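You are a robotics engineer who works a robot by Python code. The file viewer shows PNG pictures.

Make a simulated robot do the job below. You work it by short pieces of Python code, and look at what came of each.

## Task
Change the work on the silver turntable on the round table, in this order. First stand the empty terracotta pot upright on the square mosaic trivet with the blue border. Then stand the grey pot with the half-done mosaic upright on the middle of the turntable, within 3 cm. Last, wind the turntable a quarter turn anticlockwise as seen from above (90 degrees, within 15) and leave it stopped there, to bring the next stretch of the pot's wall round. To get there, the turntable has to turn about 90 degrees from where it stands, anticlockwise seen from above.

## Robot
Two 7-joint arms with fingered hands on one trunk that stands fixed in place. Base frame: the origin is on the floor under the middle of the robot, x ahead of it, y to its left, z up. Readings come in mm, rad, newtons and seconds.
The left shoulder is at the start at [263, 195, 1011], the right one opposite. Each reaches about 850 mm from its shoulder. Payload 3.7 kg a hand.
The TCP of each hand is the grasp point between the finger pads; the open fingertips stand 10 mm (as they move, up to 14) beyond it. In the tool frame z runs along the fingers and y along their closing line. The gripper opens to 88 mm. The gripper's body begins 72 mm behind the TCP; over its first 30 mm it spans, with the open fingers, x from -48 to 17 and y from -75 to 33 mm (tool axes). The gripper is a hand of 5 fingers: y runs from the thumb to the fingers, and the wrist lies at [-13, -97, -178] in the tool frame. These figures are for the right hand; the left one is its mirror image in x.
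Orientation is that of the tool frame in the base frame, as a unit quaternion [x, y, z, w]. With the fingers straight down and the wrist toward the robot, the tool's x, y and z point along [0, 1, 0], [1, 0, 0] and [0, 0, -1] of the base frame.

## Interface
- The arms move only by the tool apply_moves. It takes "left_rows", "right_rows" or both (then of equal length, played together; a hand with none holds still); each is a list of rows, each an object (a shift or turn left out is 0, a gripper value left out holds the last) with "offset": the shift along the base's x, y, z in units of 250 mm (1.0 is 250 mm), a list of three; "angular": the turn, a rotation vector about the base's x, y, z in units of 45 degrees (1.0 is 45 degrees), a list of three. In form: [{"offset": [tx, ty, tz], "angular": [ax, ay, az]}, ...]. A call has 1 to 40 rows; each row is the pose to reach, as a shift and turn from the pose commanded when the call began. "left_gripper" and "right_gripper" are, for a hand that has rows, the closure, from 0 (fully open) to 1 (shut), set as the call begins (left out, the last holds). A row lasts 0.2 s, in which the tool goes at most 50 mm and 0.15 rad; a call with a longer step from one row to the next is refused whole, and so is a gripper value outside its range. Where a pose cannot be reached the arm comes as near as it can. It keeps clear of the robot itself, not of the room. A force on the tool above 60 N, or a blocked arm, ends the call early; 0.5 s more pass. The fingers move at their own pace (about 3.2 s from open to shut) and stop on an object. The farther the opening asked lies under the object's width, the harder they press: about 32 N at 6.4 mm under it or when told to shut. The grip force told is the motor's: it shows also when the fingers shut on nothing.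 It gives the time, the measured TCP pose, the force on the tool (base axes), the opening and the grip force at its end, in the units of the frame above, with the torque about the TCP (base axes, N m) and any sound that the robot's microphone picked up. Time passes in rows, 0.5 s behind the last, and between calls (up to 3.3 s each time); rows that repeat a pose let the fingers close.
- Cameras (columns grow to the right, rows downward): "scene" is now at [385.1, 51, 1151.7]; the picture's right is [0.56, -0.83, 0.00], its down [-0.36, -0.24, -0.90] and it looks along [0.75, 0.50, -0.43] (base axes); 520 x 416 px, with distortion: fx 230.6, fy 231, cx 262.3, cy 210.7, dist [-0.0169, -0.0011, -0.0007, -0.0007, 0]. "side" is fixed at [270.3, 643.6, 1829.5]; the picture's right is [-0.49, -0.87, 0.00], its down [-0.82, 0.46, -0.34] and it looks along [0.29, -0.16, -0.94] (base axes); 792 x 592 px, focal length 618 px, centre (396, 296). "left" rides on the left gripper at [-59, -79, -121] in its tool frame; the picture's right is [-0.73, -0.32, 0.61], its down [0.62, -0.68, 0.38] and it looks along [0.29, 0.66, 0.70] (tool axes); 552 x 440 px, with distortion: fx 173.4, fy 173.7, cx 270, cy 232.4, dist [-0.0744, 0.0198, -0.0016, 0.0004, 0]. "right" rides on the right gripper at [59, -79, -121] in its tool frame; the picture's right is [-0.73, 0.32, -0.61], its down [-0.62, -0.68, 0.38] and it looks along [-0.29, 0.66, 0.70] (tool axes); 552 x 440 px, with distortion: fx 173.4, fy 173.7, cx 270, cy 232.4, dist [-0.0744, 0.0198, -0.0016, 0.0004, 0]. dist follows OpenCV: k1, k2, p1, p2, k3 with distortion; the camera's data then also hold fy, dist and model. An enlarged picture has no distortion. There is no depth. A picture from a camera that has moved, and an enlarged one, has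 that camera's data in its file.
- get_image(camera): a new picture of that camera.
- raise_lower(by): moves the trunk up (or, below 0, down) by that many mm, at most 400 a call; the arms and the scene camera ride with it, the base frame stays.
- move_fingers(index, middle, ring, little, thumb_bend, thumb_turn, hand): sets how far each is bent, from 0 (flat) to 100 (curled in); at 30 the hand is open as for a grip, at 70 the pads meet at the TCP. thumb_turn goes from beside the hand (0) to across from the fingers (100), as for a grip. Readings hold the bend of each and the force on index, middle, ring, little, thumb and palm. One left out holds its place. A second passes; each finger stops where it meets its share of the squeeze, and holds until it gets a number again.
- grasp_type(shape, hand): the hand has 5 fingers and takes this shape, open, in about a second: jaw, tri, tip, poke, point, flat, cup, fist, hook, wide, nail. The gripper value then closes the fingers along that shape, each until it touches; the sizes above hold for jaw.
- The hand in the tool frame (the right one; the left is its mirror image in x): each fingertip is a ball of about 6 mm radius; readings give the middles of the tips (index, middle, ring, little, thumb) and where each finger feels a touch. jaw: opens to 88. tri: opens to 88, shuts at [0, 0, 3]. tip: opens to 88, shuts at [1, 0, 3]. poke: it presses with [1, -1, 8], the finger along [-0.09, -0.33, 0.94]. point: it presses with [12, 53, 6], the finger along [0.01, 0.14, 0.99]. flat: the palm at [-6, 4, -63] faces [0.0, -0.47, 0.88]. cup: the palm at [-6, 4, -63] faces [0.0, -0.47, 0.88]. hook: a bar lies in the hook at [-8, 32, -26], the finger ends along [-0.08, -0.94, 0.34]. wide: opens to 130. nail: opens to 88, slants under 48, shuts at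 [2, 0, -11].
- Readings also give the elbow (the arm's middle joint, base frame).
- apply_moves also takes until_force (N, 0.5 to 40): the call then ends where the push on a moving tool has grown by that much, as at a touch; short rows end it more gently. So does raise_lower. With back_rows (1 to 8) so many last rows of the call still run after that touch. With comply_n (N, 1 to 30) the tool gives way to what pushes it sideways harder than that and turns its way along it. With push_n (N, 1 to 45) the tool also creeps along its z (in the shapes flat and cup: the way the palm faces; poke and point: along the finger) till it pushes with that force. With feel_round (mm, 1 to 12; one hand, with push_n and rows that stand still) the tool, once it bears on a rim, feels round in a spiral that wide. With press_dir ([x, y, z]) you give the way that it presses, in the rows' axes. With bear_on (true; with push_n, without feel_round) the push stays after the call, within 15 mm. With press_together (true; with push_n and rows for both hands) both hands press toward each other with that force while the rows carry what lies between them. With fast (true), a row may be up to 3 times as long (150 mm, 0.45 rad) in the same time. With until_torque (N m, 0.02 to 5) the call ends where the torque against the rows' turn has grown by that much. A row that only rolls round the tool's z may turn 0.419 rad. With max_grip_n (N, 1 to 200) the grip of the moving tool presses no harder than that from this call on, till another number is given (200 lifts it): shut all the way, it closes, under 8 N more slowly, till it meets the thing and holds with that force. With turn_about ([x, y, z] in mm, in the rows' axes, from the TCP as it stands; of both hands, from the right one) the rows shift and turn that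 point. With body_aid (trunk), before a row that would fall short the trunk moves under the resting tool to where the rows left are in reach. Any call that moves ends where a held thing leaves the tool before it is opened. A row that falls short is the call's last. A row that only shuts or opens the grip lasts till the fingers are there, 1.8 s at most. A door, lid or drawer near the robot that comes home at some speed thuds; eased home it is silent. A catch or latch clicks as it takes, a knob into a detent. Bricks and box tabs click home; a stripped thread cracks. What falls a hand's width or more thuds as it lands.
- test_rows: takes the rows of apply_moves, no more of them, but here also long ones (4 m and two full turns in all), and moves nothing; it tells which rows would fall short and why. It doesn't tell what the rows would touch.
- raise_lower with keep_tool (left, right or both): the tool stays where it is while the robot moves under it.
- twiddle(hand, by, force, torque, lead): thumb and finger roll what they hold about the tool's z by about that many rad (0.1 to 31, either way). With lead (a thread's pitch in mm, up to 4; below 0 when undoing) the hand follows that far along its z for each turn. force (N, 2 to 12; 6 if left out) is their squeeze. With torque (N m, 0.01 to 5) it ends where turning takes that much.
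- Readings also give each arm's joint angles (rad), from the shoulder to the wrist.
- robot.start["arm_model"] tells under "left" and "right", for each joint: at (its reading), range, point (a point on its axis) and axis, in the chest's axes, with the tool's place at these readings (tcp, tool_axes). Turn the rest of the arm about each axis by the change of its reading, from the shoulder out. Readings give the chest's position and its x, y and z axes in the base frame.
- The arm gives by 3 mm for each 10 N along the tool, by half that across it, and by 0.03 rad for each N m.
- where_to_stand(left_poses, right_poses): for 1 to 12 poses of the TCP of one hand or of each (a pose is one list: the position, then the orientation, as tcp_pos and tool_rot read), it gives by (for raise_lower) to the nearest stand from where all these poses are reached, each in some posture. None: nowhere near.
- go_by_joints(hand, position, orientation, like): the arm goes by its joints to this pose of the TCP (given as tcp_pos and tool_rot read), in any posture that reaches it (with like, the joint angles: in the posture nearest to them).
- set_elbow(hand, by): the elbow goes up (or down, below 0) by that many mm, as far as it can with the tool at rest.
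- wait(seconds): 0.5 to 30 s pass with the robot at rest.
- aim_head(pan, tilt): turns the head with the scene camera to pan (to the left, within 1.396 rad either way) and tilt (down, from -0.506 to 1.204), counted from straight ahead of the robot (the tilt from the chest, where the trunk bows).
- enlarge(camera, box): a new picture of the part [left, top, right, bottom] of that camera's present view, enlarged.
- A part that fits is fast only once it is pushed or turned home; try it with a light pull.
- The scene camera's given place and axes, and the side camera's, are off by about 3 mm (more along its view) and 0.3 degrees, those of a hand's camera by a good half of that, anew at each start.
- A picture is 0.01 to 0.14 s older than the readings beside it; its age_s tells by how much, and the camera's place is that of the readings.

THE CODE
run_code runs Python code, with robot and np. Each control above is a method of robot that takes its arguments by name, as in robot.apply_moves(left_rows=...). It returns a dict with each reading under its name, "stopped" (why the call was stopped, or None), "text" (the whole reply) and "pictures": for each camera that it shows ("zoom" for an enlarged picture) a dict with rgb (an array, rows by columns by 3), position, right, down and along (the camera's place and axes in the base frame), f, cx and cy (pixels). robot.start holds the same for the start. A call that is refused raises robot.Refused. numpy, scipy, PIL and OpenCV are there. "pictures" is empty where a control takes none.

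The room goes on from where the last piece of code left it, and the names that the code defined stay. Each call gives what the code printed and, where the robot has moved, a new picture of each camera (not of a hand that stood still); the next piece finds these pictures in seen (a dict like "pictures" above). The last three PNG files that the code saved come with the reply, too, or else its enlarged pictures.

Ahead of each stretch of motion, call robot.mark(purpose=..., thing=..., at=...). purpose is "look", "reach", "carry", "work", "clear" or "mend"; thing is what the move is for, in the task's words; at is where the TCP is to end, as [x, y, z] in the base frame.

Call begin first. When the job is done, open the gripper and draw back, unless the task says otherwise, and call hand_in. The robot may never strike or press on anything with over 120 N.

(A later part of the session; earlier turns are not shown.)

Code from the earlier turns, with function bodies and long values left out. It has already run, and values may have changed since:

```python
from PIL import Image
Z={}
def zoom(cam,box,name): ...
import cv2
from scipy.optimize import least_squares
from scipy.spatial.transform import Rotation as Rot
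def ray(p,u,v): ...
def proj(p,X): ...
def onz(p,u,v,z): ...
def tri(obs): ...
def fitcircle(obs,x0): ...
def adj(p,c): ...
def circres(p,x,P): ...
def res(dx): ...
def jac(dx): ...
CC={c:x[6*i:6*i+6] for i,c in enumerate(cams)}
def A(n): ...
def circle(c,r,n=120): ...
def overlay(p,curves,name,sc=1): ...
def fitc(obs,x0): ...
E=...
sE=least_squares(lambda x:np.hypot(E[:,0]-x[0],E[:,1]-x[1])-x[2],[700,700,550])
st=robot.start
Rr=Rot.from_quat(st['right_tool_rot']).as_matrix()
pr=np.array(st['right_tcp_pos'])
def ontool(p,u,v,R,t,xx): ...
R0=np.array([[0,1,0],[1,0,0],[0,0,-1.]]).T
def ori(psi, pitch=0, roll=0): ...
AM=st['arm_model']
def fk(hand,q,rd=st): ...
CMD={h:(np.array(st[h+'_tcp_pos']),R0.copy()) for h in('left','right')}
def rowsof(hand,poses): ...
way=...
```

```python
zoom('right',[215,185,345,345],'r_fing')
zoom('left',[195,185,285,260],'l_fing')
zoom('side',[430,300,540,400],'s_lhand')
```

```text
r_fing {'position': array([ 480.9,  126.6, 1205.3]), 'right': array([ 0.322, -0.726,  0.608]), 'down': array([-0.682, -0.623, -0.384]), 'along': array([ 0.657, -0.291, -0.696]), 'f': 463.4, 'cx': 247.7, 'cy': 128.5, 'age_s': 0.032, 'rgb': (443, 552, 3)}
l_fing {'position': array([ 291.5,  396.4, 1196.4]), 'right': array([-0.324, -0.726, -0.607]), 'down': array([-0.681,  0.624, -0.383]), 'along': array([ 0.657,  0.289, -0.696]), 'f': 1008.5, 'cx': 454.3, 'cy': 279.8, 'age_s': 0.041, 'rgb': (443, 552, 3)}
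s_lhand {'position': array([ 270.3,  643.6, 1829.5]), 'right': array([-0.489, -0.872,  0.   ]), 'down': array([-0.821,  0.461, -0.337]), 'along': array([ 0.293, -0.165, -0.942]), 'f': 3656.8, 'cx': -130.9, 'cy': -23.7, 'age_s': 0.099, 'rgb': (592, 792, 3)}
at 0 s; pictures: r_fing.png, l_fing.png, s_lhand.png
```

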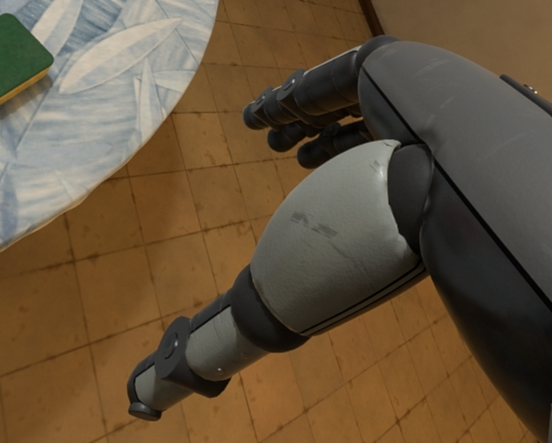

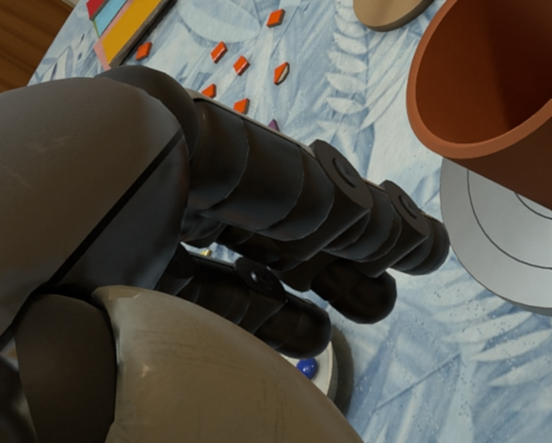

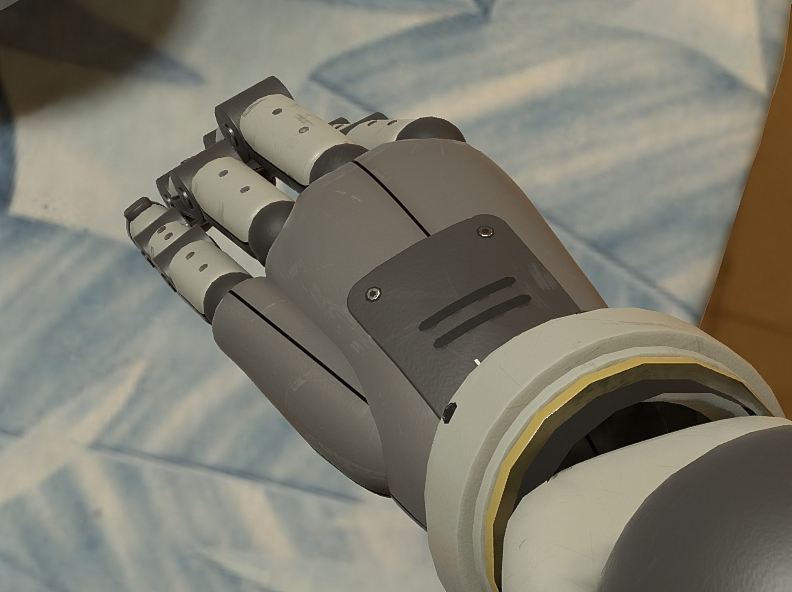

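```python
TT=np.array([646.5,438.6,838.8])
def rect(p,c,half=105,res=0.35):
    n=int(2*half/res);g=(np.arange(n)-n/2)*res
    X,Y=np.meshgrid(c[0]+g,c[1]-g)
    uv=proj(p,np.stack([X.ravel(),Y.ravel(),np.full(X.size,c[2])],1)).reshape(n,n,2).astype(np.float32)
    return cv2.remap(p['rgb'],uv[...,0],uv[...,1],cv2.INTER_CUBIC)
def hp(im):
    g=np.log(im.astype(np.float32).mean(2)+5)
    return cv2.GaussianBlur(g,(0,0),1.3)-cv2.GaussianBlur(g,(0,0),7)
T0=rect(A('s_tt0'),TT)
Image.fromarray(np.hstack([T0,np.repeat(np.clip(128+hp(T0)*7000,0,255).astype(np.uint8)[...,None],3,2)])).save('t0.png')
def pinch(c,ztop,rmid_top,slope,depth,psi,pitch,xoff=9,yoff=1.5):
    # TCP for a pinch on the near wall, fingers inside
    f=np.array([np.cos(np.radians(psi)),np.sin(np.radians(psi)),0]);l=np.array([-f[1],f[0],0])
    r=rmid_top-slope*depth
    return np.array([c[0],c[1],ztop-depth])-f*(r-yoff)-l*xoff,ori(psi,pitch)
up=lambda P,d:(P[0]+[0,0,d],P[1])
G1=pinch((616,441.5),938,46.8,0.14,35,35,19);D1=pinch((410,751),874,46.8,0.14,35,62,19)
G2=pinch((617.4,818),910,48.8,0.057,35,120,17);D2=pinch(TT,984,48.8,0.057,35,92,17)
print(G1[0],D1[0],G2[0],D2[0])
way=[up(G1,80),G1,up(G1,50),up(D1,80),D1,up(D1,110),up(G2,80),G2,up(G2,120),up(D2,40),D2,up(D2,80)]
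print(robot.test_rows(left_rows=rowsof('left',way))['text'])
def ik(hand,P,q0,w=0.02):
    lo,hi=np.array(AM[hand]['range']).T
    def f(q):
        p,R,_=fk(hand,q);return np.concatenate([(p-P[0])/100,Rot.from_matrix(R@P[1].T).as_rotvec()*2,w*(q-q0)])
    s=least_squares(f,np.clip(q0,lo+1e-3,hi-1e-3),bounds=(lo,hi));return s.x,np.linalg.norm(s.fun[:6])
q=np.array(st['left_joint angles'])
for P in way:
    q,e=ik('left',P,q);J=fk('left',q)[2];print(q,round(e,3),J[3].round(),J[5].round(),np.linalg.norm(J[5]-J[1]).round())
```

```text
[588.068 410.955 903.   ] [398.98  711.104 839.   ] [647.847 783.265 875.   ] [657.076 393.637 949.   ]
left hand would fall short: row 2, 3, 9 (row 2: joint 4 at its end (1 is at the shoulder); short by 51.0 mm and 0.0 rad; another posture of the arm reaches the last pose; with body_aid the robot looks for a place from which the rows are in reach)
left fingertips at the last pose, as now bent (base frame): [[660.0, 442.0, 1041.0], [646.0, 443.0, 1040.0], [632.0, 441.0, 1043.0], [619.0, 434.0, 1058.0], [658.0, 347.0, 1013.0]]
[-0.619  1.421  1.917  2.483  0.984 -1.624  1.242] 0.001 [ 240.  528. 1018.] [ 458.  336. 1120.] 265.0
[-0.763  1.359  1.728  2.513  0.769 -1.438  1.368] 0.101 [ 222.  526. 1016.] [ 468.  343. 1045.] 256.0
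[-0.678  1.384  1.852  2.513  0.903 -1.551  1.293] 0.015 [ 229.  527. 1016.] [ 460.  337. 1091.] 256.0
[-0.625  0.782  1.688  2.     0.902 -1.067  0.822] 0.0 [ 49. 450. 987.] [ 318.  585. 1056.] 397.0
[-0.529  0.746  1.426  2.004  0.705 -0.938  0.917] 0.0 [ 45. 442. 957.] [318. 585. 976.] 396.0
[-0.609  0.81   1.777  1.982  0.955 -1.149  0.762] 0.0 [ 55. 456. 987.] [ 318.  585. 1086.] 401.0
[-0.551  2.243  1.503  0.23   0.584 -1.526  1.367] 0.017 [ 489.  436. 1055.] [ 708.  650. 1096.] 643.0
[-0.727  2.156  1.529  0.394  0.654 -1.518  1.526] 0.0 [ 471.  455. 1015.] [ 709.  652. 1017.] 639.0
[-0.465  2.273  1.467  0.189  0.566 -1.531  1.308] 0.062 [ 491.  429. 1075.] [ 703.  646. 1135.] 643.0
[ 0.219  2.273  0.69   1.951  1.408 -2.007  2.282] 0.001 [ 411.  436. 1187.] [ 650.  249. 1131.] 409.0
[ 0.148  2.261  0.666  1.991  1.377 -1.964  2.365] 0.0 [ 421.  439. 1173.] [ 650.  249. 1091.] 399.0
[ 0.314  2.322  0.657  1.897  1.46  -2.007  2.2  ] 0.0 [ 399.  425. 1210.] [ 650.  249. 1171.] 422.0
at 0 s; pictures: scene, side, t0.png
```

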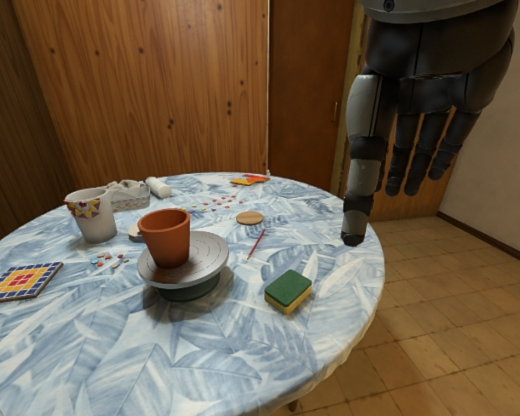

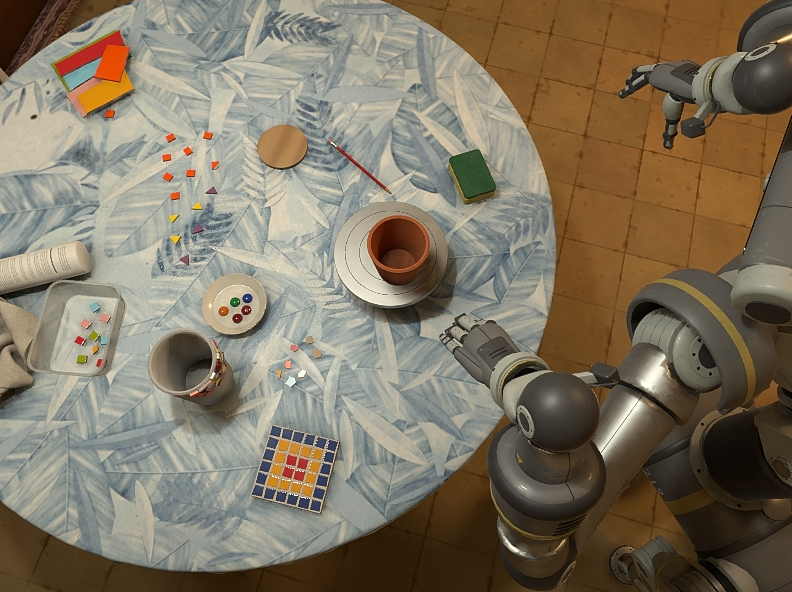

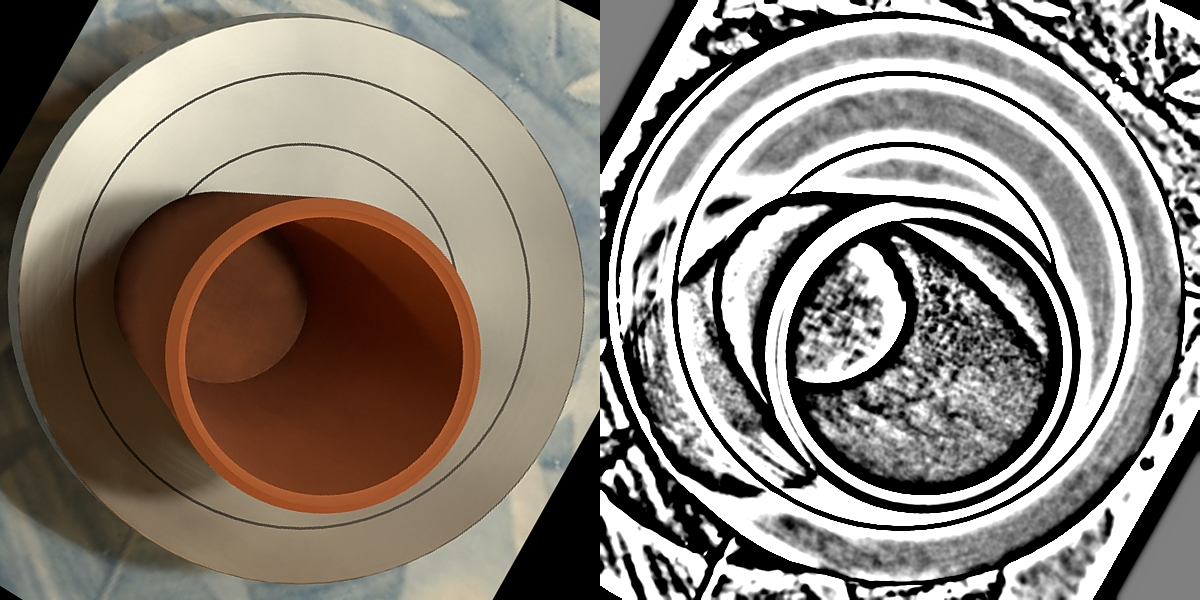

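```python
from scipy.spatial.transform import Slerp
def path(hand,wps,v=40,w=0.12,blend=40,ease=(1,1),start=None):
    P=[start or CMD[hand]]+[(np.array(p,float),R) for p,R in wps]
    L=[max(np.linalg.norm(b[0]-a[0]),Rot.from_matrix(b[1]@a[1].T).magnitude()*v/w,1e-3) for a,b in zip(P,P[1:])]
    S=np.concatenate([[0],np.cumsum(L)]);n=max(int(S[-1]*2),20);s=np.linspace(0,S[-1],n)
    pos=np.stack([np.interp(s,S,[p[0][i] for p in P]) for i in range(3)],1)
    rv=(Slerp(S,Rot.from_matrix([p[1] for p in P]))(s)*Rot.from_matrix(P[0][1]).inv()).as_rotvec()
    X=np.hstack([pos,rv*v/w])
    k=min(int(blend*2),n-2)
    if k>1 and len(wps)>1:
        Xp=np.vstack([2*X[0]-X[k:0:-1],X,2*X[-1]-X[-2:-k-2:-1]]);ker=np.ones(2*k+1)/(2*k+1)
        X=np.stack([np.convolve(Xp[:,i],ker,'valid') for i in range(6)],1)
    d=np.maximum(np.linalg.norm(np.diff(X[:,:3],axis=0),axis=1),np.linalg.norm(np.diff(X[:,3:],axis=0),axis=1))
    s=np.concatenate([[0],np.cumsum(d)])
    N=1
    while True:
        i=np.arange(N);sp=np.ones(N)
        if ease[0]: sp=np.minimum(sp,(i+0.7)/3)
        if ease[1]: sp=np.minimum(sp,(N-1-i+0.7)/3)
        if sp.sum()*v>=s[-1]: break
        N+=1
    u=np.cumsum(sp)/sp.sum()*s[-1]
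    Y=np.stack([np.interp(u,s,X[:,i]) for i in range(6)],1)
    return [(y[:3],Rot.from_rotvec(y[3:]*w/v).as_matrix()@P[0][1]) for y in Y]
LAST={}
def show(r,hand):
    for k in('tcp_pos','tool_rot','contact_force','wrist_torque','grip_width','finger_force','bend','finger forces','fingertips','joint angles','elbow'):
        print(k,r.get(hand+'_'+k))
    for k in r:
        if 'touch' in k or 'sound' in k: print(k,r[k])
    print('t',r.get('t'),'stopped',r['stopped'],'chest',r.get('chest position'))
def go(hand,poses,grip=None,quiet=False,**kw):
    a={hand+'_rows':rowsof(hand,poses)}
    if grip is not None:a[hand+'_gripper']=grip
    r=robot.apply_moves(**a,**kw);LAST[hand]=r
    if r['stopped'] or 'push_n' in kw:
        CMD[hand]=(np.array(r[hand+'_tcp_pos']),Rot.from_quat(r[hand+'_tool_rot']).as_matrix())
    else: CMD[hand]=(np.array(poses[-1][0],float),poses[-1][1])
    if not quiet: print(r['text'])
    print('aim',poses[-1][0],'err',np.array(r[hand+'_tcp_pos'])-poses[-1][0],np.degrees(Rot.from_matrix(Rot.from_quat(r[hand+'_tool_rot']).as_matrix()@poses[-1][1].T).as_rotvec()))
    return r
G1=pinch((616,441.5),938,46.8,0.14,35,-5,19);D1=pinch((410,751),874,46.8,0.14,35,22,19)
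G2=pinch((617.4,818),910,48.8,0.057,35,105,17);D2=pinch(TT,984,48.8,0.057,35,80,17)
way=[up(G1,80),G1,up(G1,50),up(D1,80),D1,up(D1,110),up(G2,80),G2,up(G2,110),up(D2,40),D2,up(D2,80)]
print(robot.test_rows(left_rows=rowsof('left',way))['text'])
q=np.array(st['left_joint angles'])
for P in way:
    q,e=ik('left',P,q);J=fk('left',q)[2];print(P[0].round(),q,round(e,3),J[3].round(),J[5].round(),np.linalg.norm(J[5]-J[1]).round())
pp=path('left',[(G1[0]+[-25,0,115],G1[1]),up(G1,75)],blend=35)
print(len(pp),[p[0].round() for p in pp]);print(robot.test_rows(left_rows=rowsof('left',pp))['text'])
```

```text
every row is in reach
left fingertips at the last pose, as now bent (base frame): [[660.0, 439.0, 1041.0], [647.0, 443.0, 1040.0], [633.0, 444.0, 1043.0], [619.0, 440.0, 1058.0], [639.0, 346.0, 1013.0]]
[575. 436. 983.] [-0.391  1.148  1.723  2.245  1.58  -1.077  0.202] 0.0 [158. 510. 976.] [ 427.  462. 1120.] 332.0
[575. 436. 903.] [-0.437  1.048  1.486  2.307  1.434 -0.849  0.174] 0.0 [130. 498. 965.] [ 427.  462. 1040.] 315.0
[575. 436. 953.] [-0.4    1.103  1.632  2.277  1.53  -0.995  0.189] 0.0 [146. 505. 970.] [ 427.  462. 1090.] 324.0
[376. 728. 919.] [-0.322  0.803  1.729  1.589  1.672 -1.144 -0.458] 0.0 [ 70. 455. 927.] [ 233.  683. 1056.] 492.0
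[376. 728. 839.] [-0.216  0.723  1.527  1.593  1.646 -1.024 -0.561] 0.0 [ 66. 437. 892.] [233. 683. 976.] 491.0
[376. 728. 949.] [-0.354  0.84   1.812  1.571  1.675 -1.201 -0.427] 0.0 [ 75. 462. 939.] [ 233.  683. 1086.] 495.0
[638. 777. 955.] [-0.518  1.882  1.534  0.917  0.575 -1.613  1.364] 0.001 [ 390.  502. 1040.] [ 663.  634. 1097.] 601.0
[638. 777. 875.] [-0.683  1.847  1.489  0.969  0.653 -1.517  1.533] 0.0 [ 382.  507. 1016.] [ 663.  634. 1017.] 594.0
[638. 777. 985.] [-0.445  1.913  1.528  0.871  0.551 -1.634  1.302] 0.0 [ 396.  498. 1052.] [ 663.  634. 1127.] 606.0
[647. 392. 989.] [ 0.227  2.131  0.777  2.096  1.253 -2.007  2.126] 0.001 [ 389.  465. 1160.] [ 610.  252. 1131.] 372.0
[647. 392. 949.] [ 0.156  2.118  0.743  2.137  1.207 -1.968  2.21 ] 0.0 [ 397.  468. 1147.] [ 610.  252. 1091.] 361.0
[ 647.  392. 1029.] [ 0.33   2.178  0.753  2.039  1.314 -2.007  2.051] 0.0 [ 379.  456. 1183.] [ 610.  252. 1171.] 387.0
9 [array([ 379.,  452., 1074.]), array([ 399.,  450., 1067.]), array([ 430.,  447., 1057.]), array([ 464.,  444., 1046.]), array([ 499.,  441., 1035.]), array([ 533.,  438., 1022.]), array([ 558.,  436., 1002.]), array([570., 436., 985.]), array([575., 436., 978.])]
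every row is in reach
left fingertips at the last pose, as now bent (base frame): [[621.0, 428.0, 992.0], [623.0, 442.0, 991.0], [624.0, 456.0, 994.0], [618.0, 469.0, 1008.0], [528.0, 441.0, 960.0]]
at 0 s; pictures: scene, side
```

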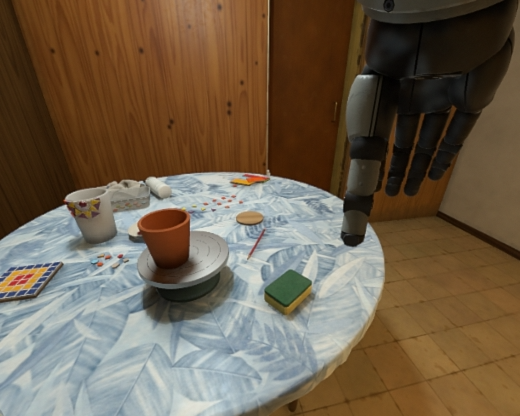

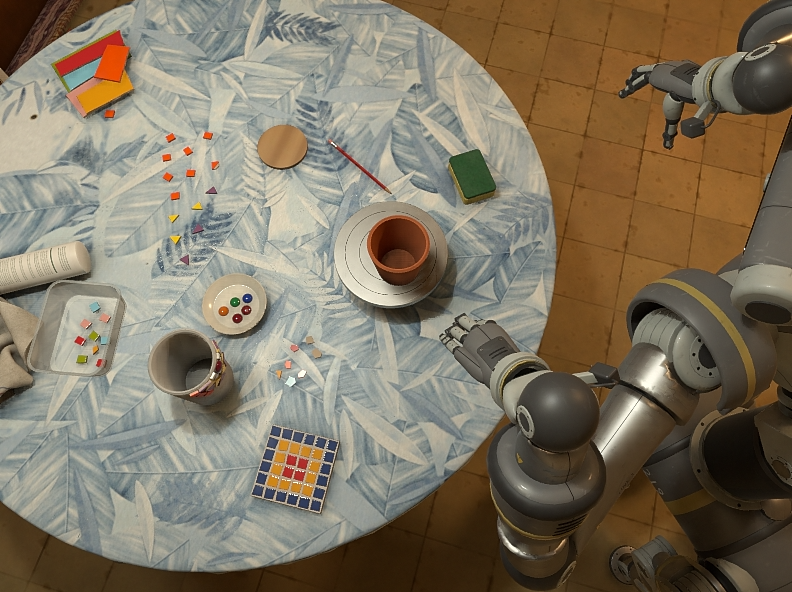

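```python
robot.mark(purpose='reach',thing='empty terracotta pot',at=[float(a) for a in G1[0]])
pp=path('left',[(G1[0]+[-20,0,105],G1[1]),up(G1,55)],blend=35)
r=go('left',pp,grip=0.25)
zoom('scene',[60,120,250,310],'h1')
zoom('left',[170,150,370,330],'l1')
```

```text
t: 2.3
left_tcp_pos: [575.2, 436.4, 957.5]
left_tool_rot: [0.728, 0.666, 0.109, 0.119]
left_contact_force: [-0.3, 0.1, 0.7]
left_wrist_torque: [0.03, 0.0, 0.0]
left_grip_width: 63.3
left_finger_force: 0.0
left_shape: jaw
left_bend: [40.0, 40.0, 40.0, 41.0, 42.0, 99.0]
left_finger forces: [0.0, 0.0, 0.0, 0.0, 0.0, 0.0]
left_fingertips: [[-4.9, 38.0, 2.8], [9.0, 39.3, 3.6], [23.3, 40.1, 0.1], [36.1, 39.7, -13.1], [0.1, -39.5, 2.4]]
left_joint angles: [-0.347, 1.114, 1.613, 2.265, 1.536, -1.035, 0.182]
left_elbow: [149.6, 506.5, 967.1]
right_tcp_pos: [559.8, 69.2, 1085.0]
right_tool_rot: [0.707, 0.707, -0.001, 0.0]
right_contact_force: [-0.7, -0.3, -0.4]
right_wrist_torque: [0.01, 0.01, 0.02]
right_grip_width: 87.7
right_finger_force: 0.0
right_shape: jaw
right_bend: [30.0, 30.0, 30.0, 30.0, 30.0, 97.0]
right_finger forces: [0.0, 0.0, 0.0, 0.1, 0.0, 0.0]
right_fingertips: [[4.8, 49.1, 2.1], [-8.9, 50.2, 3.3], [-22.9, 50.4, -0.1], [-35.8, 47.9, -15.8], [-0.3, -50.1, 0.7]]
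right_joint angles: [2.847, 0.166, -1.138, 1.957, -1.6, 2.009, -1.4]
right_elbow: [556.4, -221.9, 1170.9]
left joints allow a turn about the tool's z of: [2.443, -1.571]
trunk travel left (down, up): [-43.0, 373.0]
chest position: [248.6, -0.4, 1025.4]
chest axes: [[0.6837, 0.0, -0.7297], [0.0, 1.0, 0.0], [0.7297, 0.0, 0.6837]]
head pan, tilt: [0.588, 0.445]
aim [574.969 436.055 958.   ] err [ 0.231  0.345 -0.5  ] [ 0.048  0.42  -0.091]
h1 {'position': array([ 385. ,   51. , 1151.8]), 'right': array([ 0.555, -0.832,  0.   ]), 'down': array([-0.358, -0.239, -0.902]), 'along': array([ 0.751,  0.501, -0.431]), 'f': 499.1, 'cx': 495.7, 'cy': 198.6, 'age_s': 0.04, 'rgb': (417, 520, 3)}
l1 {'position': array([ 457.1,  389.7, 1046. ]), 'right': array([-0.176, -0.712, -0.68 ]), 'down': array([-0.463,  0.669, -0.581]), 'along': array([ 0.869,  0.213, -0.448]), 'f': 409.8, 'cx': 276.1, 'cy': 201.2, 'age_s': 0.038, 'rgb': (443, 552, 3)}
at 2 s; pictures: scene, left, side, h1.png, l1.png
```

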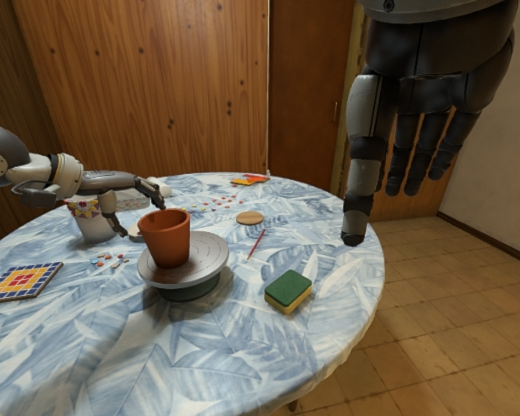

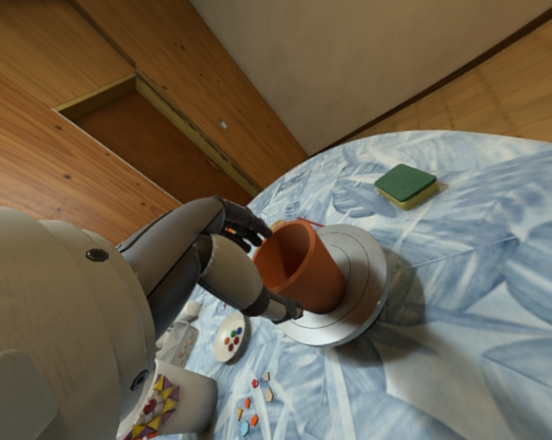

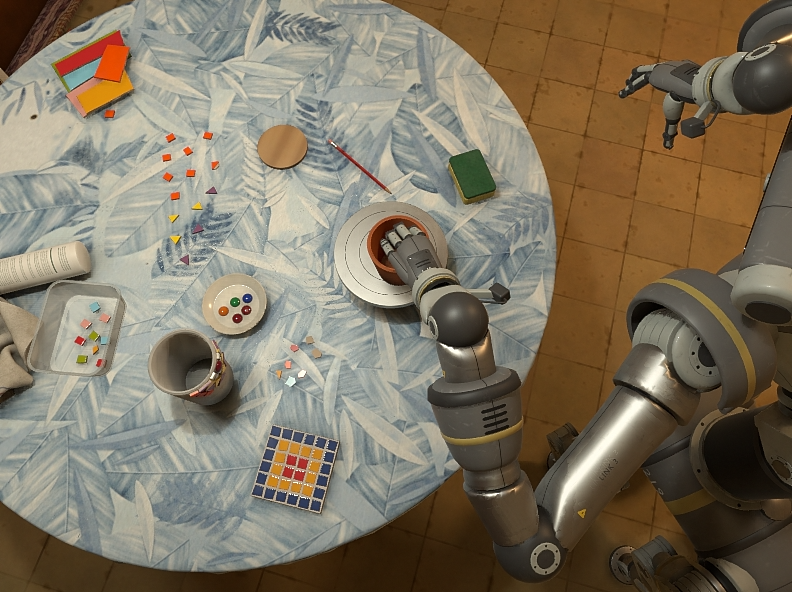

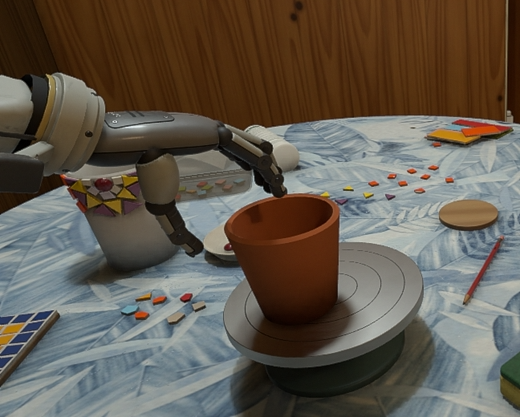

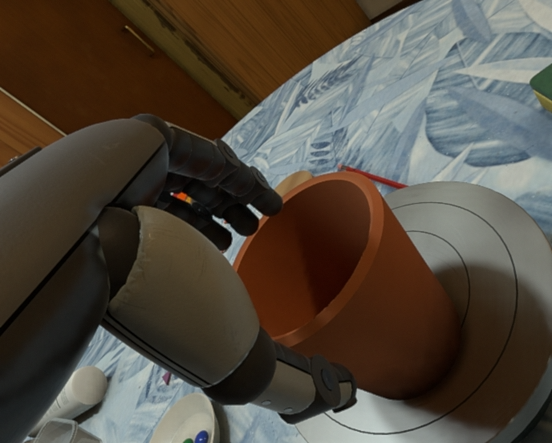

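```python
def pose(r,hand): return np.array(r[hand+'_tcp_pos']),Rot.from_quat(r[hand+'_tool_rot']).as_matrix()
def tips(r,hand):
    t,R=pose(r,hand);return np.array(r[hand+'_fingertips'])@R.T+t
def zoom(cam,box,name,save=True):
    p=robot.enlarge(camera=cam,box=[int(b) for b in box])['pictures']['zoom'];Z[name]=p
    if save: Image.fromarray(p['rgb']).save(name+'.png')
    return p
zoom('scene',[95,170,195,250],'h2',False);zoom('side',[355,205,455,295],'s2',False)
print(tips(r,'left'))
cv=[circle([616,441.4,937.8],49.8),circle([616,441.4,937.8],43.8),circle(TT,98.8),tips(r,'left')]
overlay(Z['l1'],cv,'o1',2);overlay(A('h2'),cv,'o2',2);overlay(A('s2'),cv,'o3',1)
```

```text
[[611.531 428.242 966.951]
 [614.246 441.955 966.61 ]
 [615.16  456.23  970.185]
 [611.729 469.383 982.572]
 [538.677 439.757 942.641]]
at 2 s; pictures: o1.png, o2.png, o3.png
```

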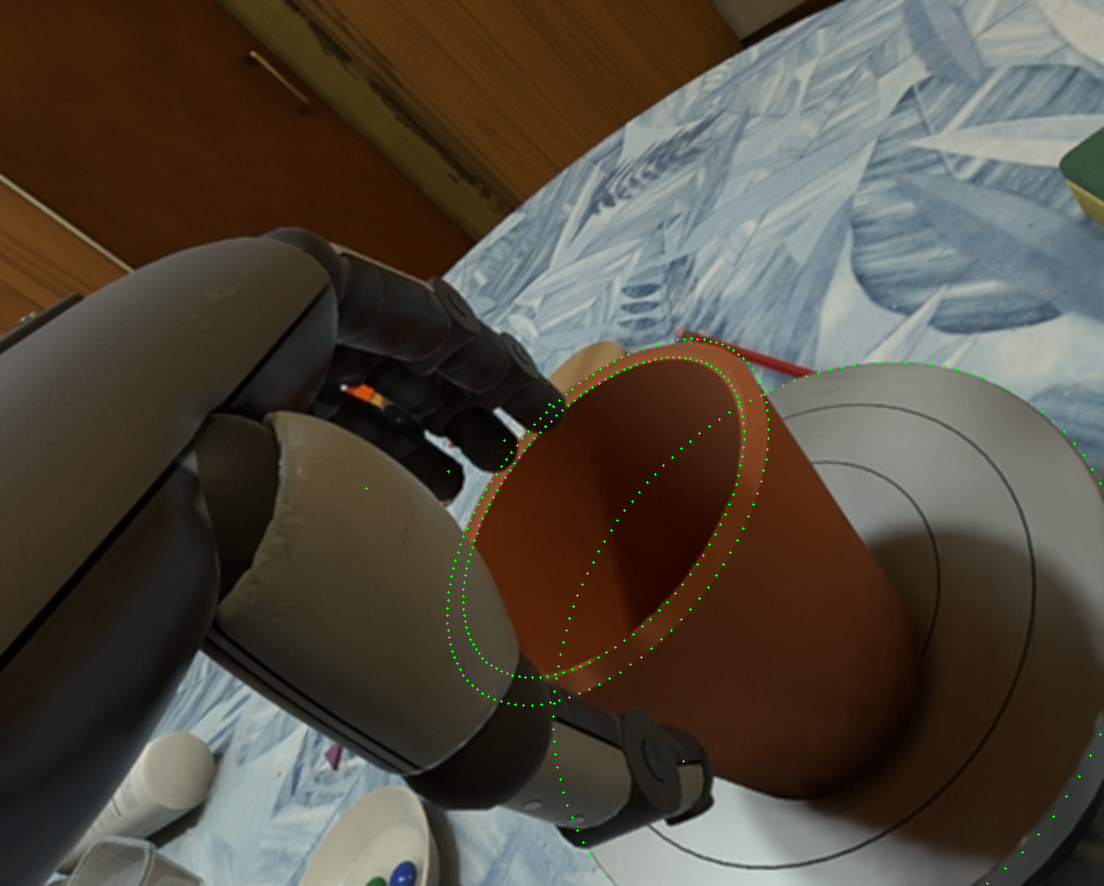

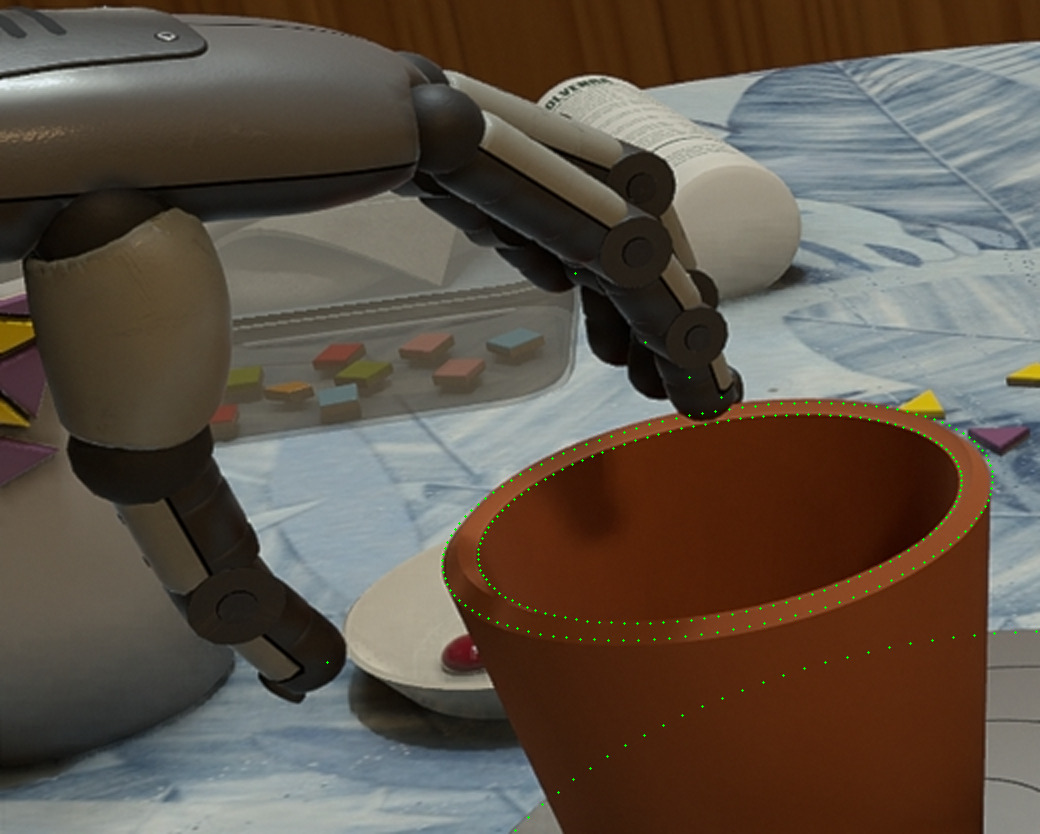

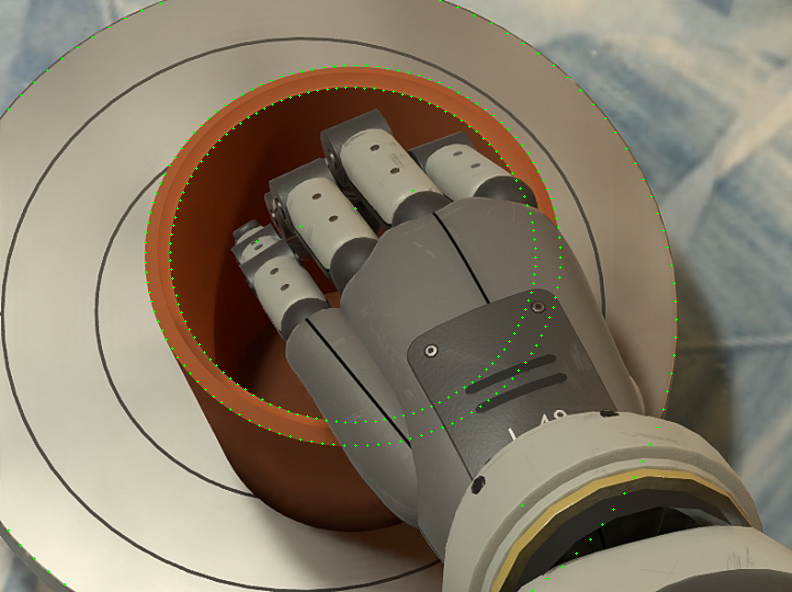

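```python
t,R=pose(r,'left')
for n,(a,b) in dict(idip=((696,338),(517,352)),ipip=((636,252),(453,298)),tip=((237,607),(654,760))).items():
    X,e=tri([(A('h2'),a[0]/2,a[1]/2),(Z['l1'],b[0]/2,b[1]/2)]);print(n,R.T@(X-t),e)
for n,(u,v,xx) in dict(itip=(700,388,-5),idip=(696,338,-13),ipip=(636,252,-16),imcp=(445,125,-11),mpip=(640,185,1),tIP=(237,607,-9),tmcp=(140,455,-2),tcmc=(105,250,-4)).items():
    print(n,ontool(A('h2'),u/2,v/2,R,t,xx))
```

```text
idip [-10.709  38.203 -13.557] [0.4, 0.4]
ipip [-13.251  36.372 -35.146] [0.6, 0.6]
tip [ -6.161 -44.837 -18.789] [0.4, 0.4]
itip [-5.    35.638 -1.205]
idip [-13.     37.245 -14.441]
ipip [-16.     35.271 -36.005]
imcp [-11.     21.63  -69.935]
mpip [  1.     47.419 -37.515]
tIP [ -9.    -45.457 -20.171]
tmcp [ -2.    -41.32  -46.852]
tcmc [ -4.    -27.526 -77.555]
at 2 s; pictures: none, as the robot has not moved
```

```python
G1=(G1[0]+[-0.5,0,0],G1[1])
r=go('left',path('left',[G1],v=25),quiet=True);show(r,'left')
r=go('left',[G1],grip=0.68,quiet=True);show(r,'left')
T=tips(r,'left');print(T,np.hypot(T[:,0]-615.7,T[:,1]-441.4),43.8-0.14*(937.5-T[:,2]))
zoom('scene',[100,185,220,285],'h3');zoom('side',[330,196,455,314],'s3')
```

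```text
aim [574.469 436.055 903.   ] err [-0.569  1.245 -1.2  ] [ 0.048  0.42  -0.091]
tcp_pos [573.9, 437.3, 901.8]
tool_rot [0.728, 0.666, 0.109, 0.119]
contact_force [0.5, 0.3, 0.6]
wrist_torque [-0.01, 0.02, 0.01]
grip_width 63.3
finger_force 0.2
bend [40.0, 40.0, 40.0, 41.0, 42.0, 99.0]
finger forces [0.0, 0.0, 0.1, 0.0, 0.1, 0.0]
fingertips [[-4.9, 38.0, 2.8], [9.0, 39.3, 3.6], [23.3, 40.1, 0.1], [36.1, 39.7, -13.1], [0.1, -39.5, 2.4]]
joint angles [-0.37, 1.042, 1.445, 2.306, 1.431, -0.887, 0.157]
elbow [133.6, 497.6, 955.6]
t 3.7 stopped None chest [248.7, -0.4, 1025.3]
aim [574.469 436.055 903.   ] err [-0.569  1.145 -0.8  ] [ 0.151  0.335 -0.237]
tcp_pos [573.9, 437.2, 902.2]
tool_rot [0.729, 0.665, 0.11, 0.119]
contact_force [0.3, -0.5, 0.5]
wrist_torque [0.05, 0.01, -0.02]
grip_width 27.9
finger_force 0.1
bend [57.0, 57.0, 58.0, 57.0, 57.0, 100.0]
finger forces [0.0, 0.1, 0.0, 0.8, 0.1, 0.0]
fingertips [[-5.1, 20.1, 2.7], [8.7, 19.4, 3.7], [22.6, 19.8, 0.0], [34.0, 23.2, -9.3], [0.2, -20.6, 2.5]]
joint angles [-0.37, 1.044, 1.445, 2.306, 1.431, -0.888, 0.157]
elbow [131.9, 497.2, 954.1]
left_touch [None, None, None, [41.9, 23.5, -28.1], None]
t 5.2 stopped None chest [248.6, -0.4, 1025.3]
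[[593.258 430.296 906.06 ]
 [594.176 444.072 904.917]
 [594.643 457.98  908.58 ]
 [595.928 469.289 918.503]
 [555.28  439.127 893.243]] [25.038 21.689 26.8   34.186 60.463] [39.398 39.238 39.751 41.14  37.604]
at 5 s; pictures: scene, left, side, h3.png, s3.png
```

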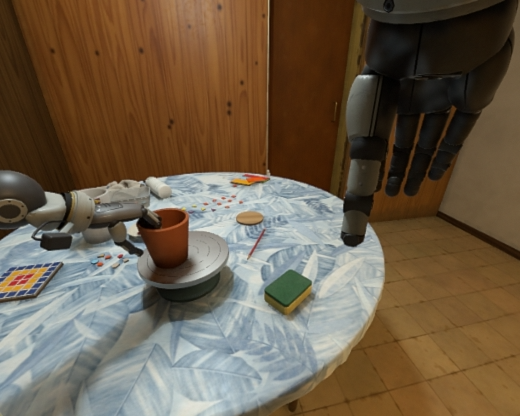

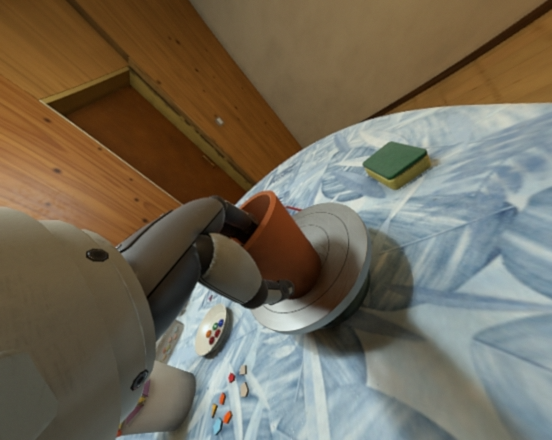

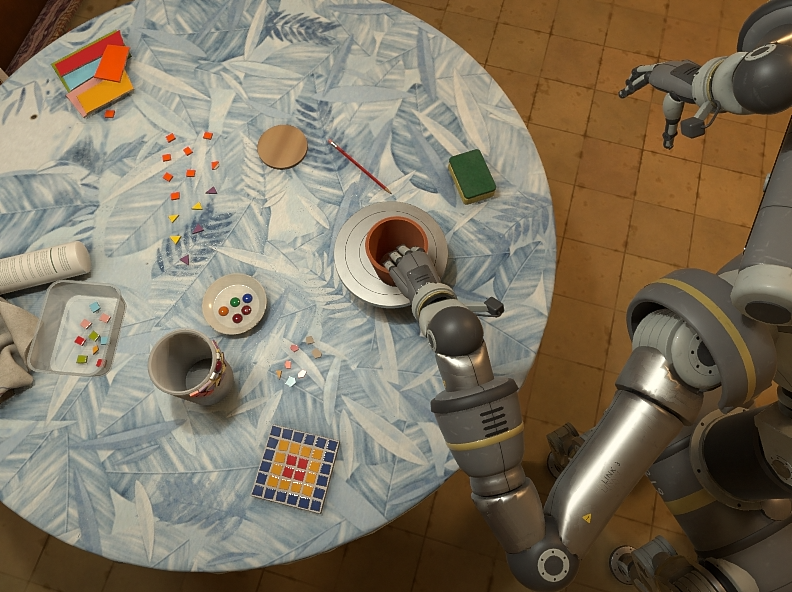

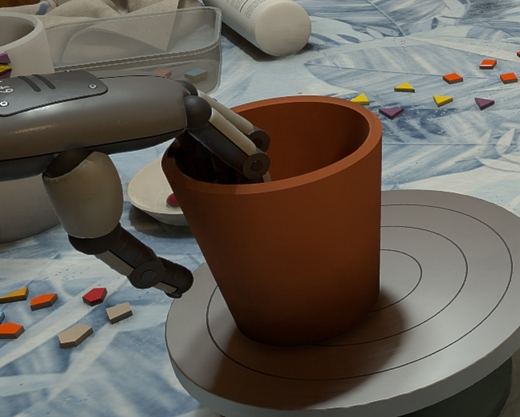

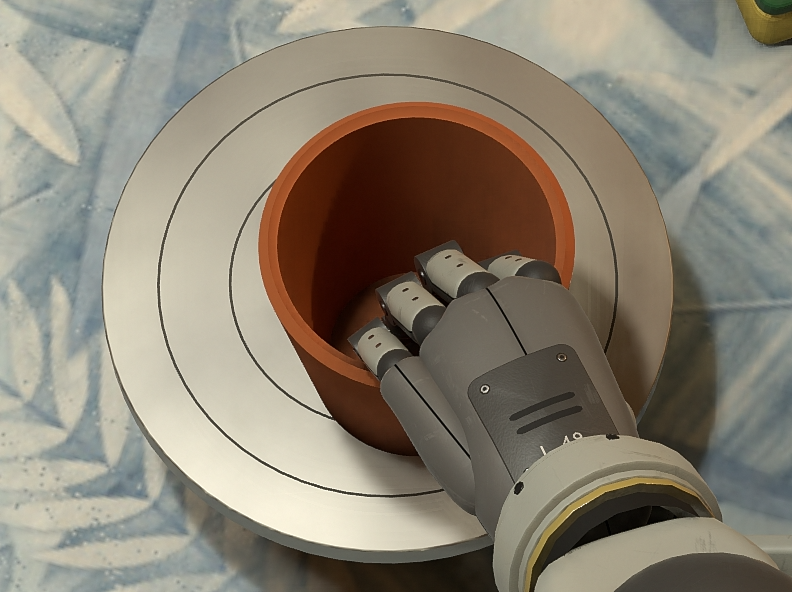

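```python
def rimfit(obs,c0,r,z):
    f=lambda x:np.concatenate([circres(p,np.array([x[0],x[1],z,r]),P) for p,P in obs])
    j=lambda x:np.stack([(f(x+np.eye(2)[i]*.05)-f(x))/.05 for i in range(2)],1)
    s=least_squares(f,np.array(c0,float),jac=j);return s.x,s.fun.round(1)
print(rimfit([(A('s_tt0'),[[267,238],[425,96],[583,238],[425,385]])],[616,441],49.8,937.6))
print(rimfit([(A('s3'),[[258,244],[417,102],[575,244]])],[616,441],49.8,937.6))
from scipy.ndimage import gaussian_filter,gaussian_filter1d
def polar(p,c=TT):
    rr=np.concatenate([np.arange(57.5,77,0.4),np.arange(82.5,96.5,0.4)]);th=np.radians(np.arange(0,360,0.25))
    Rr_,Th=np.meshgrid(rr,th,indexing='ij')
    uv=proj(p,np.stack([c[0]+(Rr_*np.cos(Th)).ravel(),c[1]+(Rr_*np.sin(Th)).ravel(),np.full(Th.size,c[2])],1)).reshape(len(rr),len(th),2).astype(np.float32)
    im=cv2.remap(p['rgb'].astype(np.float32),uv[...,0],uv[...,1],cv2.INTER_LINEAR)
    g=np.log(im.mean(2)+5);h=gaussian_filter(g-gaussian_filter1d(g,10,axis=1,mode='wrap'),(1.2,1.5),mode='wrap')
    h=h-gaussian_filter1d(h,14,axis=1,mode='wrap')
    bad=cv2.dilate(((np.abs(h)>0.015)|(im[...,0]>1.9*im[...,2]+25)|(im.mean(2)<60)).astype(np.uint8),np.ones((5,45)))>0
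    return np.where(bad,0,h),~bad
def discturn(p0,p1,n=4):
    a,ma=polar(p0);b,mb=polar(p1)
    F=lambda u,v:np.fft.irfft((np.conj(np.fft.rfft(u,axis=1))*np.fft.rfft(v,axis=1)).sum(0))
    c=F(a,b)/np.sqrt(np.maximum(F(a*a,mb*1.)*F(ma*1.,b*b),1e-12))
    pk=[i for i in np.argsort(-c) if c[i]>=c[i-1] and c[i]>=c[(i+1)%len(c)]][:n]
    Image.fromarray(np.clip(128+np.vstack([a,b])*20000,0,255).astype(np.uint8)).save('pol.png')
    return [(float((i*0.25+180)%360-180),round(float(c[i]),2)) for i in pk]
print(discturn(A('s_tt0'),A('s3')))
```

```text
(array([615.969, 441.644]), array([0.1, 0.2, 0.1, 0.2]))
(array([615.255, 445.115]), array([ 0., -0.,  0.]))
[(0.25, 0.71), (175.5, 0.14), (-174.75, 0.11), (134.75, 0.11)]
at 5 s; pictures: pol.png
```

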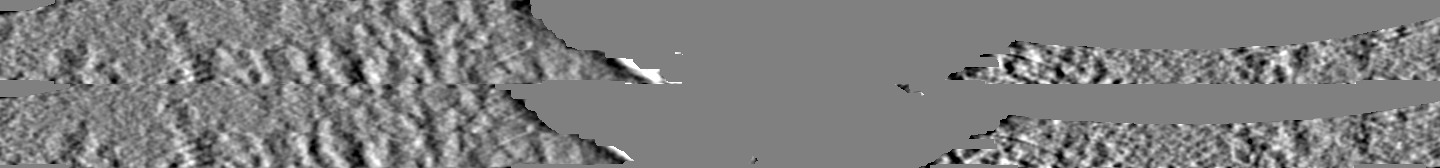

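```python
r=robot.move_fingers(index=74,middle=74,ring=74,thumb_bend=74,hand='left');print(r['text'])
zoom('scene',[100,185,220,285],'h4');zoom('side',[330,196,455,314],'s4')
```

```text
t: 6.5
left_tcp_pos: [573.2, 437.4, 903.9]
left_tool_rot: [0.728, 0.666, 0.109, 0.119]
left_contact_force: [0.4, -0.1, 2.0]
left_mean force: [0.51, -0.26, 0.37]
left_wrist_torque: [0.07, 0.06, -0.02]
left_grip_width: 0.3
left_finger_force: 22.7
left_shape: fingers
left_bend: [71.0, 76.0, 77.0, 59.0, 68.0, 96.0]
left_finger forces: [15.0, 6.5, 1.6, 0.1, 22.4, 0.0]
left_fingertips: [[-6.0, 4.7, 2.0], [8.0, -5.2, -5.3], [21.3, -8.6, -9.0], [36.5, 19.4, -10.1], [-9.7, -9.7, 2.1]]
left_touch: [[-9.2, 4.1, 4.4], [5.6, -8.7, -2.0], [20.8, -12.1, -8.7], -, [-8.3, -6.7, 3.0]]
left_joint angles: [-0.37, 1.044, 1.447, 2.306, 1.433, -0.89, 0.159]
left_elbow: [133.8, 496.0, 954.8]
right_tcp_pos: [559.6, 69.2, 1085.1]
right_tool_rot: [0.707, 0.707, -0.001, 0.0]
right_contact_force: [0.6, 0.4, -0.2]
right_mean force: [0.05, -0.08, 0.03]
right_wrist_torque: [0.02, 0.0, -0.01]
right_grip_width: 87.7
right_finger_force: 0.1
right_shape: jaw
right_bend: [30.0, 30.0, 30.0, 30.0, 30.0, 97.0]
right_finger forces: [0.1, 0.0, 0.1, 0.0, 0.0, 0.1]
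right_fingertips: [[4.8, 49.1, 2.1], [-8.9, 50.2, 3.3], [-22.9, 50.4, -0.1], [-35.8, 47.9, -15.8], [-0.3, -50.1, 0.7]]
right_joint angles: [2.847, 0.166, -1.138, 1.957, -1.6, 2.009, -1.4]
right_elbow: [553.5, -223.3, 1172.6]
trunk travel left (down, up): [-43.0, 373.0]
chest position: [248.5, -0.5, 1025.4]
chest axes: [[0.6839, 0.0001, -0.7296], [0.0, 1.0, 0.0001], [0.7296, -0.0001, 0.6839]]
head pan, tilt: [0.588, 0.445]
at 6 s; pictures: scene, left, side, h4.png, s4.png
```

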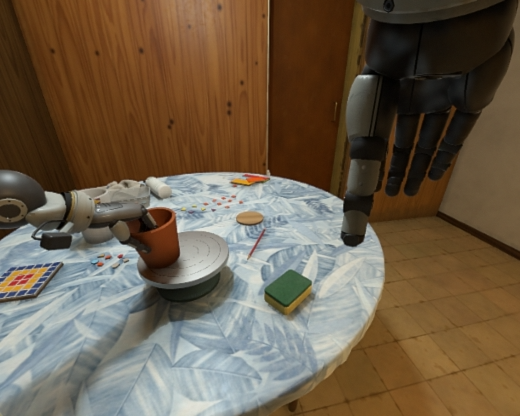

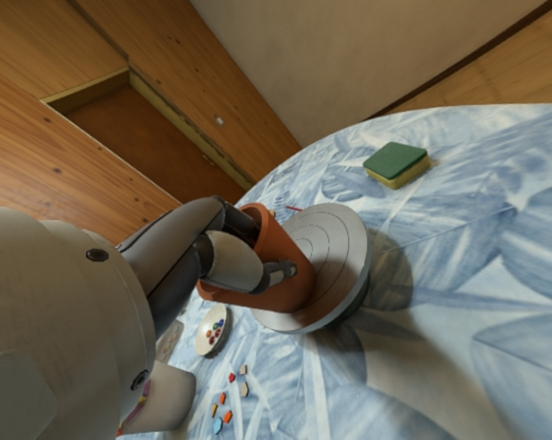

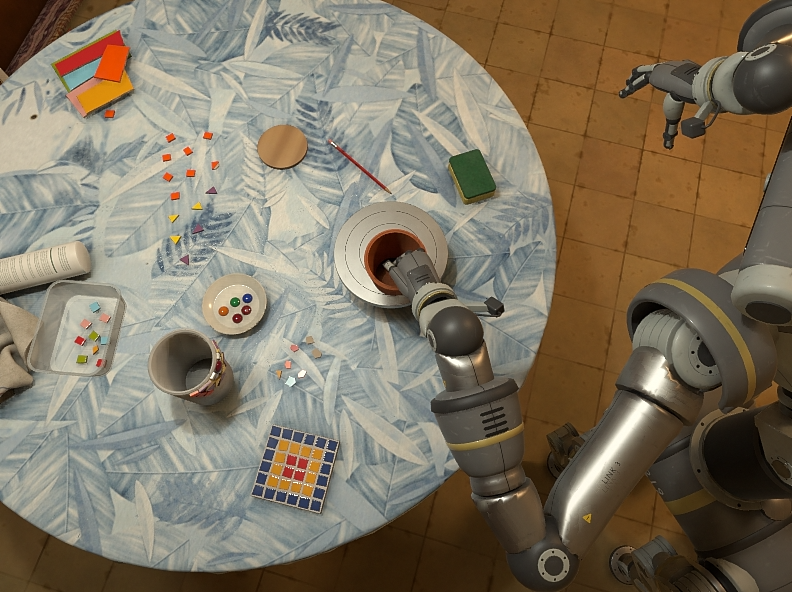

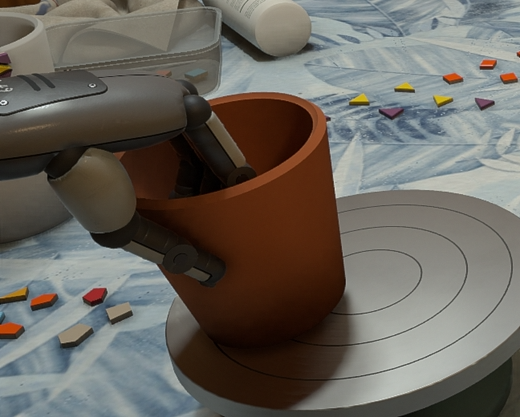

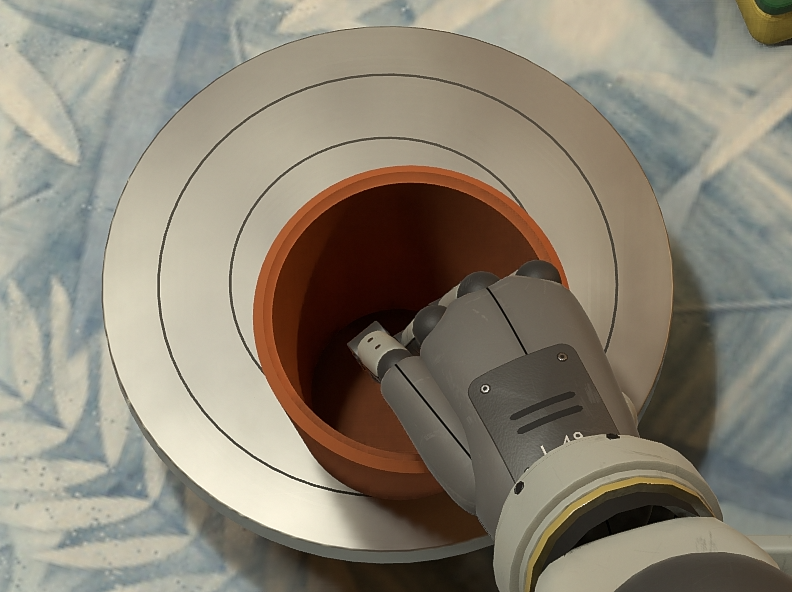

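```python
print(discturn(A('s_tt0'),A('s4')))
def potcurves(x,H,rt,rb,ri):
    # x: rim centre, tilt about X and Y (deg)
    Rm=Rot.from_rotvec(np.radians([x[3],x[4],0])).as_matrix()
    f=lambda z,r,n=360:circle([0,0,z],r,n)@Rm.T+x[:3]
    return dict(o=f(0,rt),i=f(0.4,ri),b=f(-H,rb))
def potfit(obs,x0,dims):
    def f(x):
        C=potcurves(x,*dims);r=[]
        for p,k,P in obs:
            uv=proj(p,C[k])[:-1];sc=np.linalg.norm(x[:3]-p['position'])/p['f']
            for q in np.array(P,float):
                i=np.linalg.norm(uv-q,axis=1).argmin();t=uv[(i+1)%len(uv)]-uv[i-1];t/=np.linalg.norm(t);e=q-uv[i]
                r.append((e[0]*t[1]-e[1]*t[0])*sc)
        return np.array(r)
    j=lambda x:np.stack([(f(x+np.eye(5)[i]*.05)-f(x))/.05 for i in range(5)],1)
    s=least_squares(f,np.array(x0,float),jac=j,loss='soft_l1');B=potcurves(s.x,*dims)['b']
    print('rim,tilt',s.x,'base',B[:-1].mean(0),'lowest',B[:,2].min().round(1),'res',s.fun.round(1));return s.x
TD=(98.5,49.8,35.9,43.8);GD=(144,51.9,43.6,45.8)
x=potfit([(A('s4'),'o',[[253,312],[412,166],[400,473],[530,215]]),(A('s4'),'i',[[273,315],[412,183],[400,453]]),
 (A('h4'),'o',[[327,119],[265,92],[160,210],[250,190]]),(A('h4'),'i',[[313,122],[265,99],[160,199],[250,178]]),(A('h4'),'b',[[245,348],[300,333],[345,288]]),(A('s4'),'b',[[405,499]])],[595,455,938,0,0],TD)
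overlay(A('h4'),list(potcurves(x,*TD).values()),'o1',2);overlay(A('s4'),list(potcurves(x,*TD).values()),'o2',1)
```

```text
[(3.25, 0.55), (13.5, 0.11), (64.25, 0.11), (42.5, 0.1)]
rim,tilt [593.37  458.713 940.927   0.507  -7.153] base [605.634 459.582 843.197] lowest 838.7 res [ 0.2  0.5 -0.5 -0.2  0.3  0.3 -0.3 -1.1  0.8 -0.4 -0.3 -0.5  1.7  0.4
  1.4  0.9  1.3  0.3  0.8]
at 6 s; pictures: pol.png, o1.png, o2.png
```

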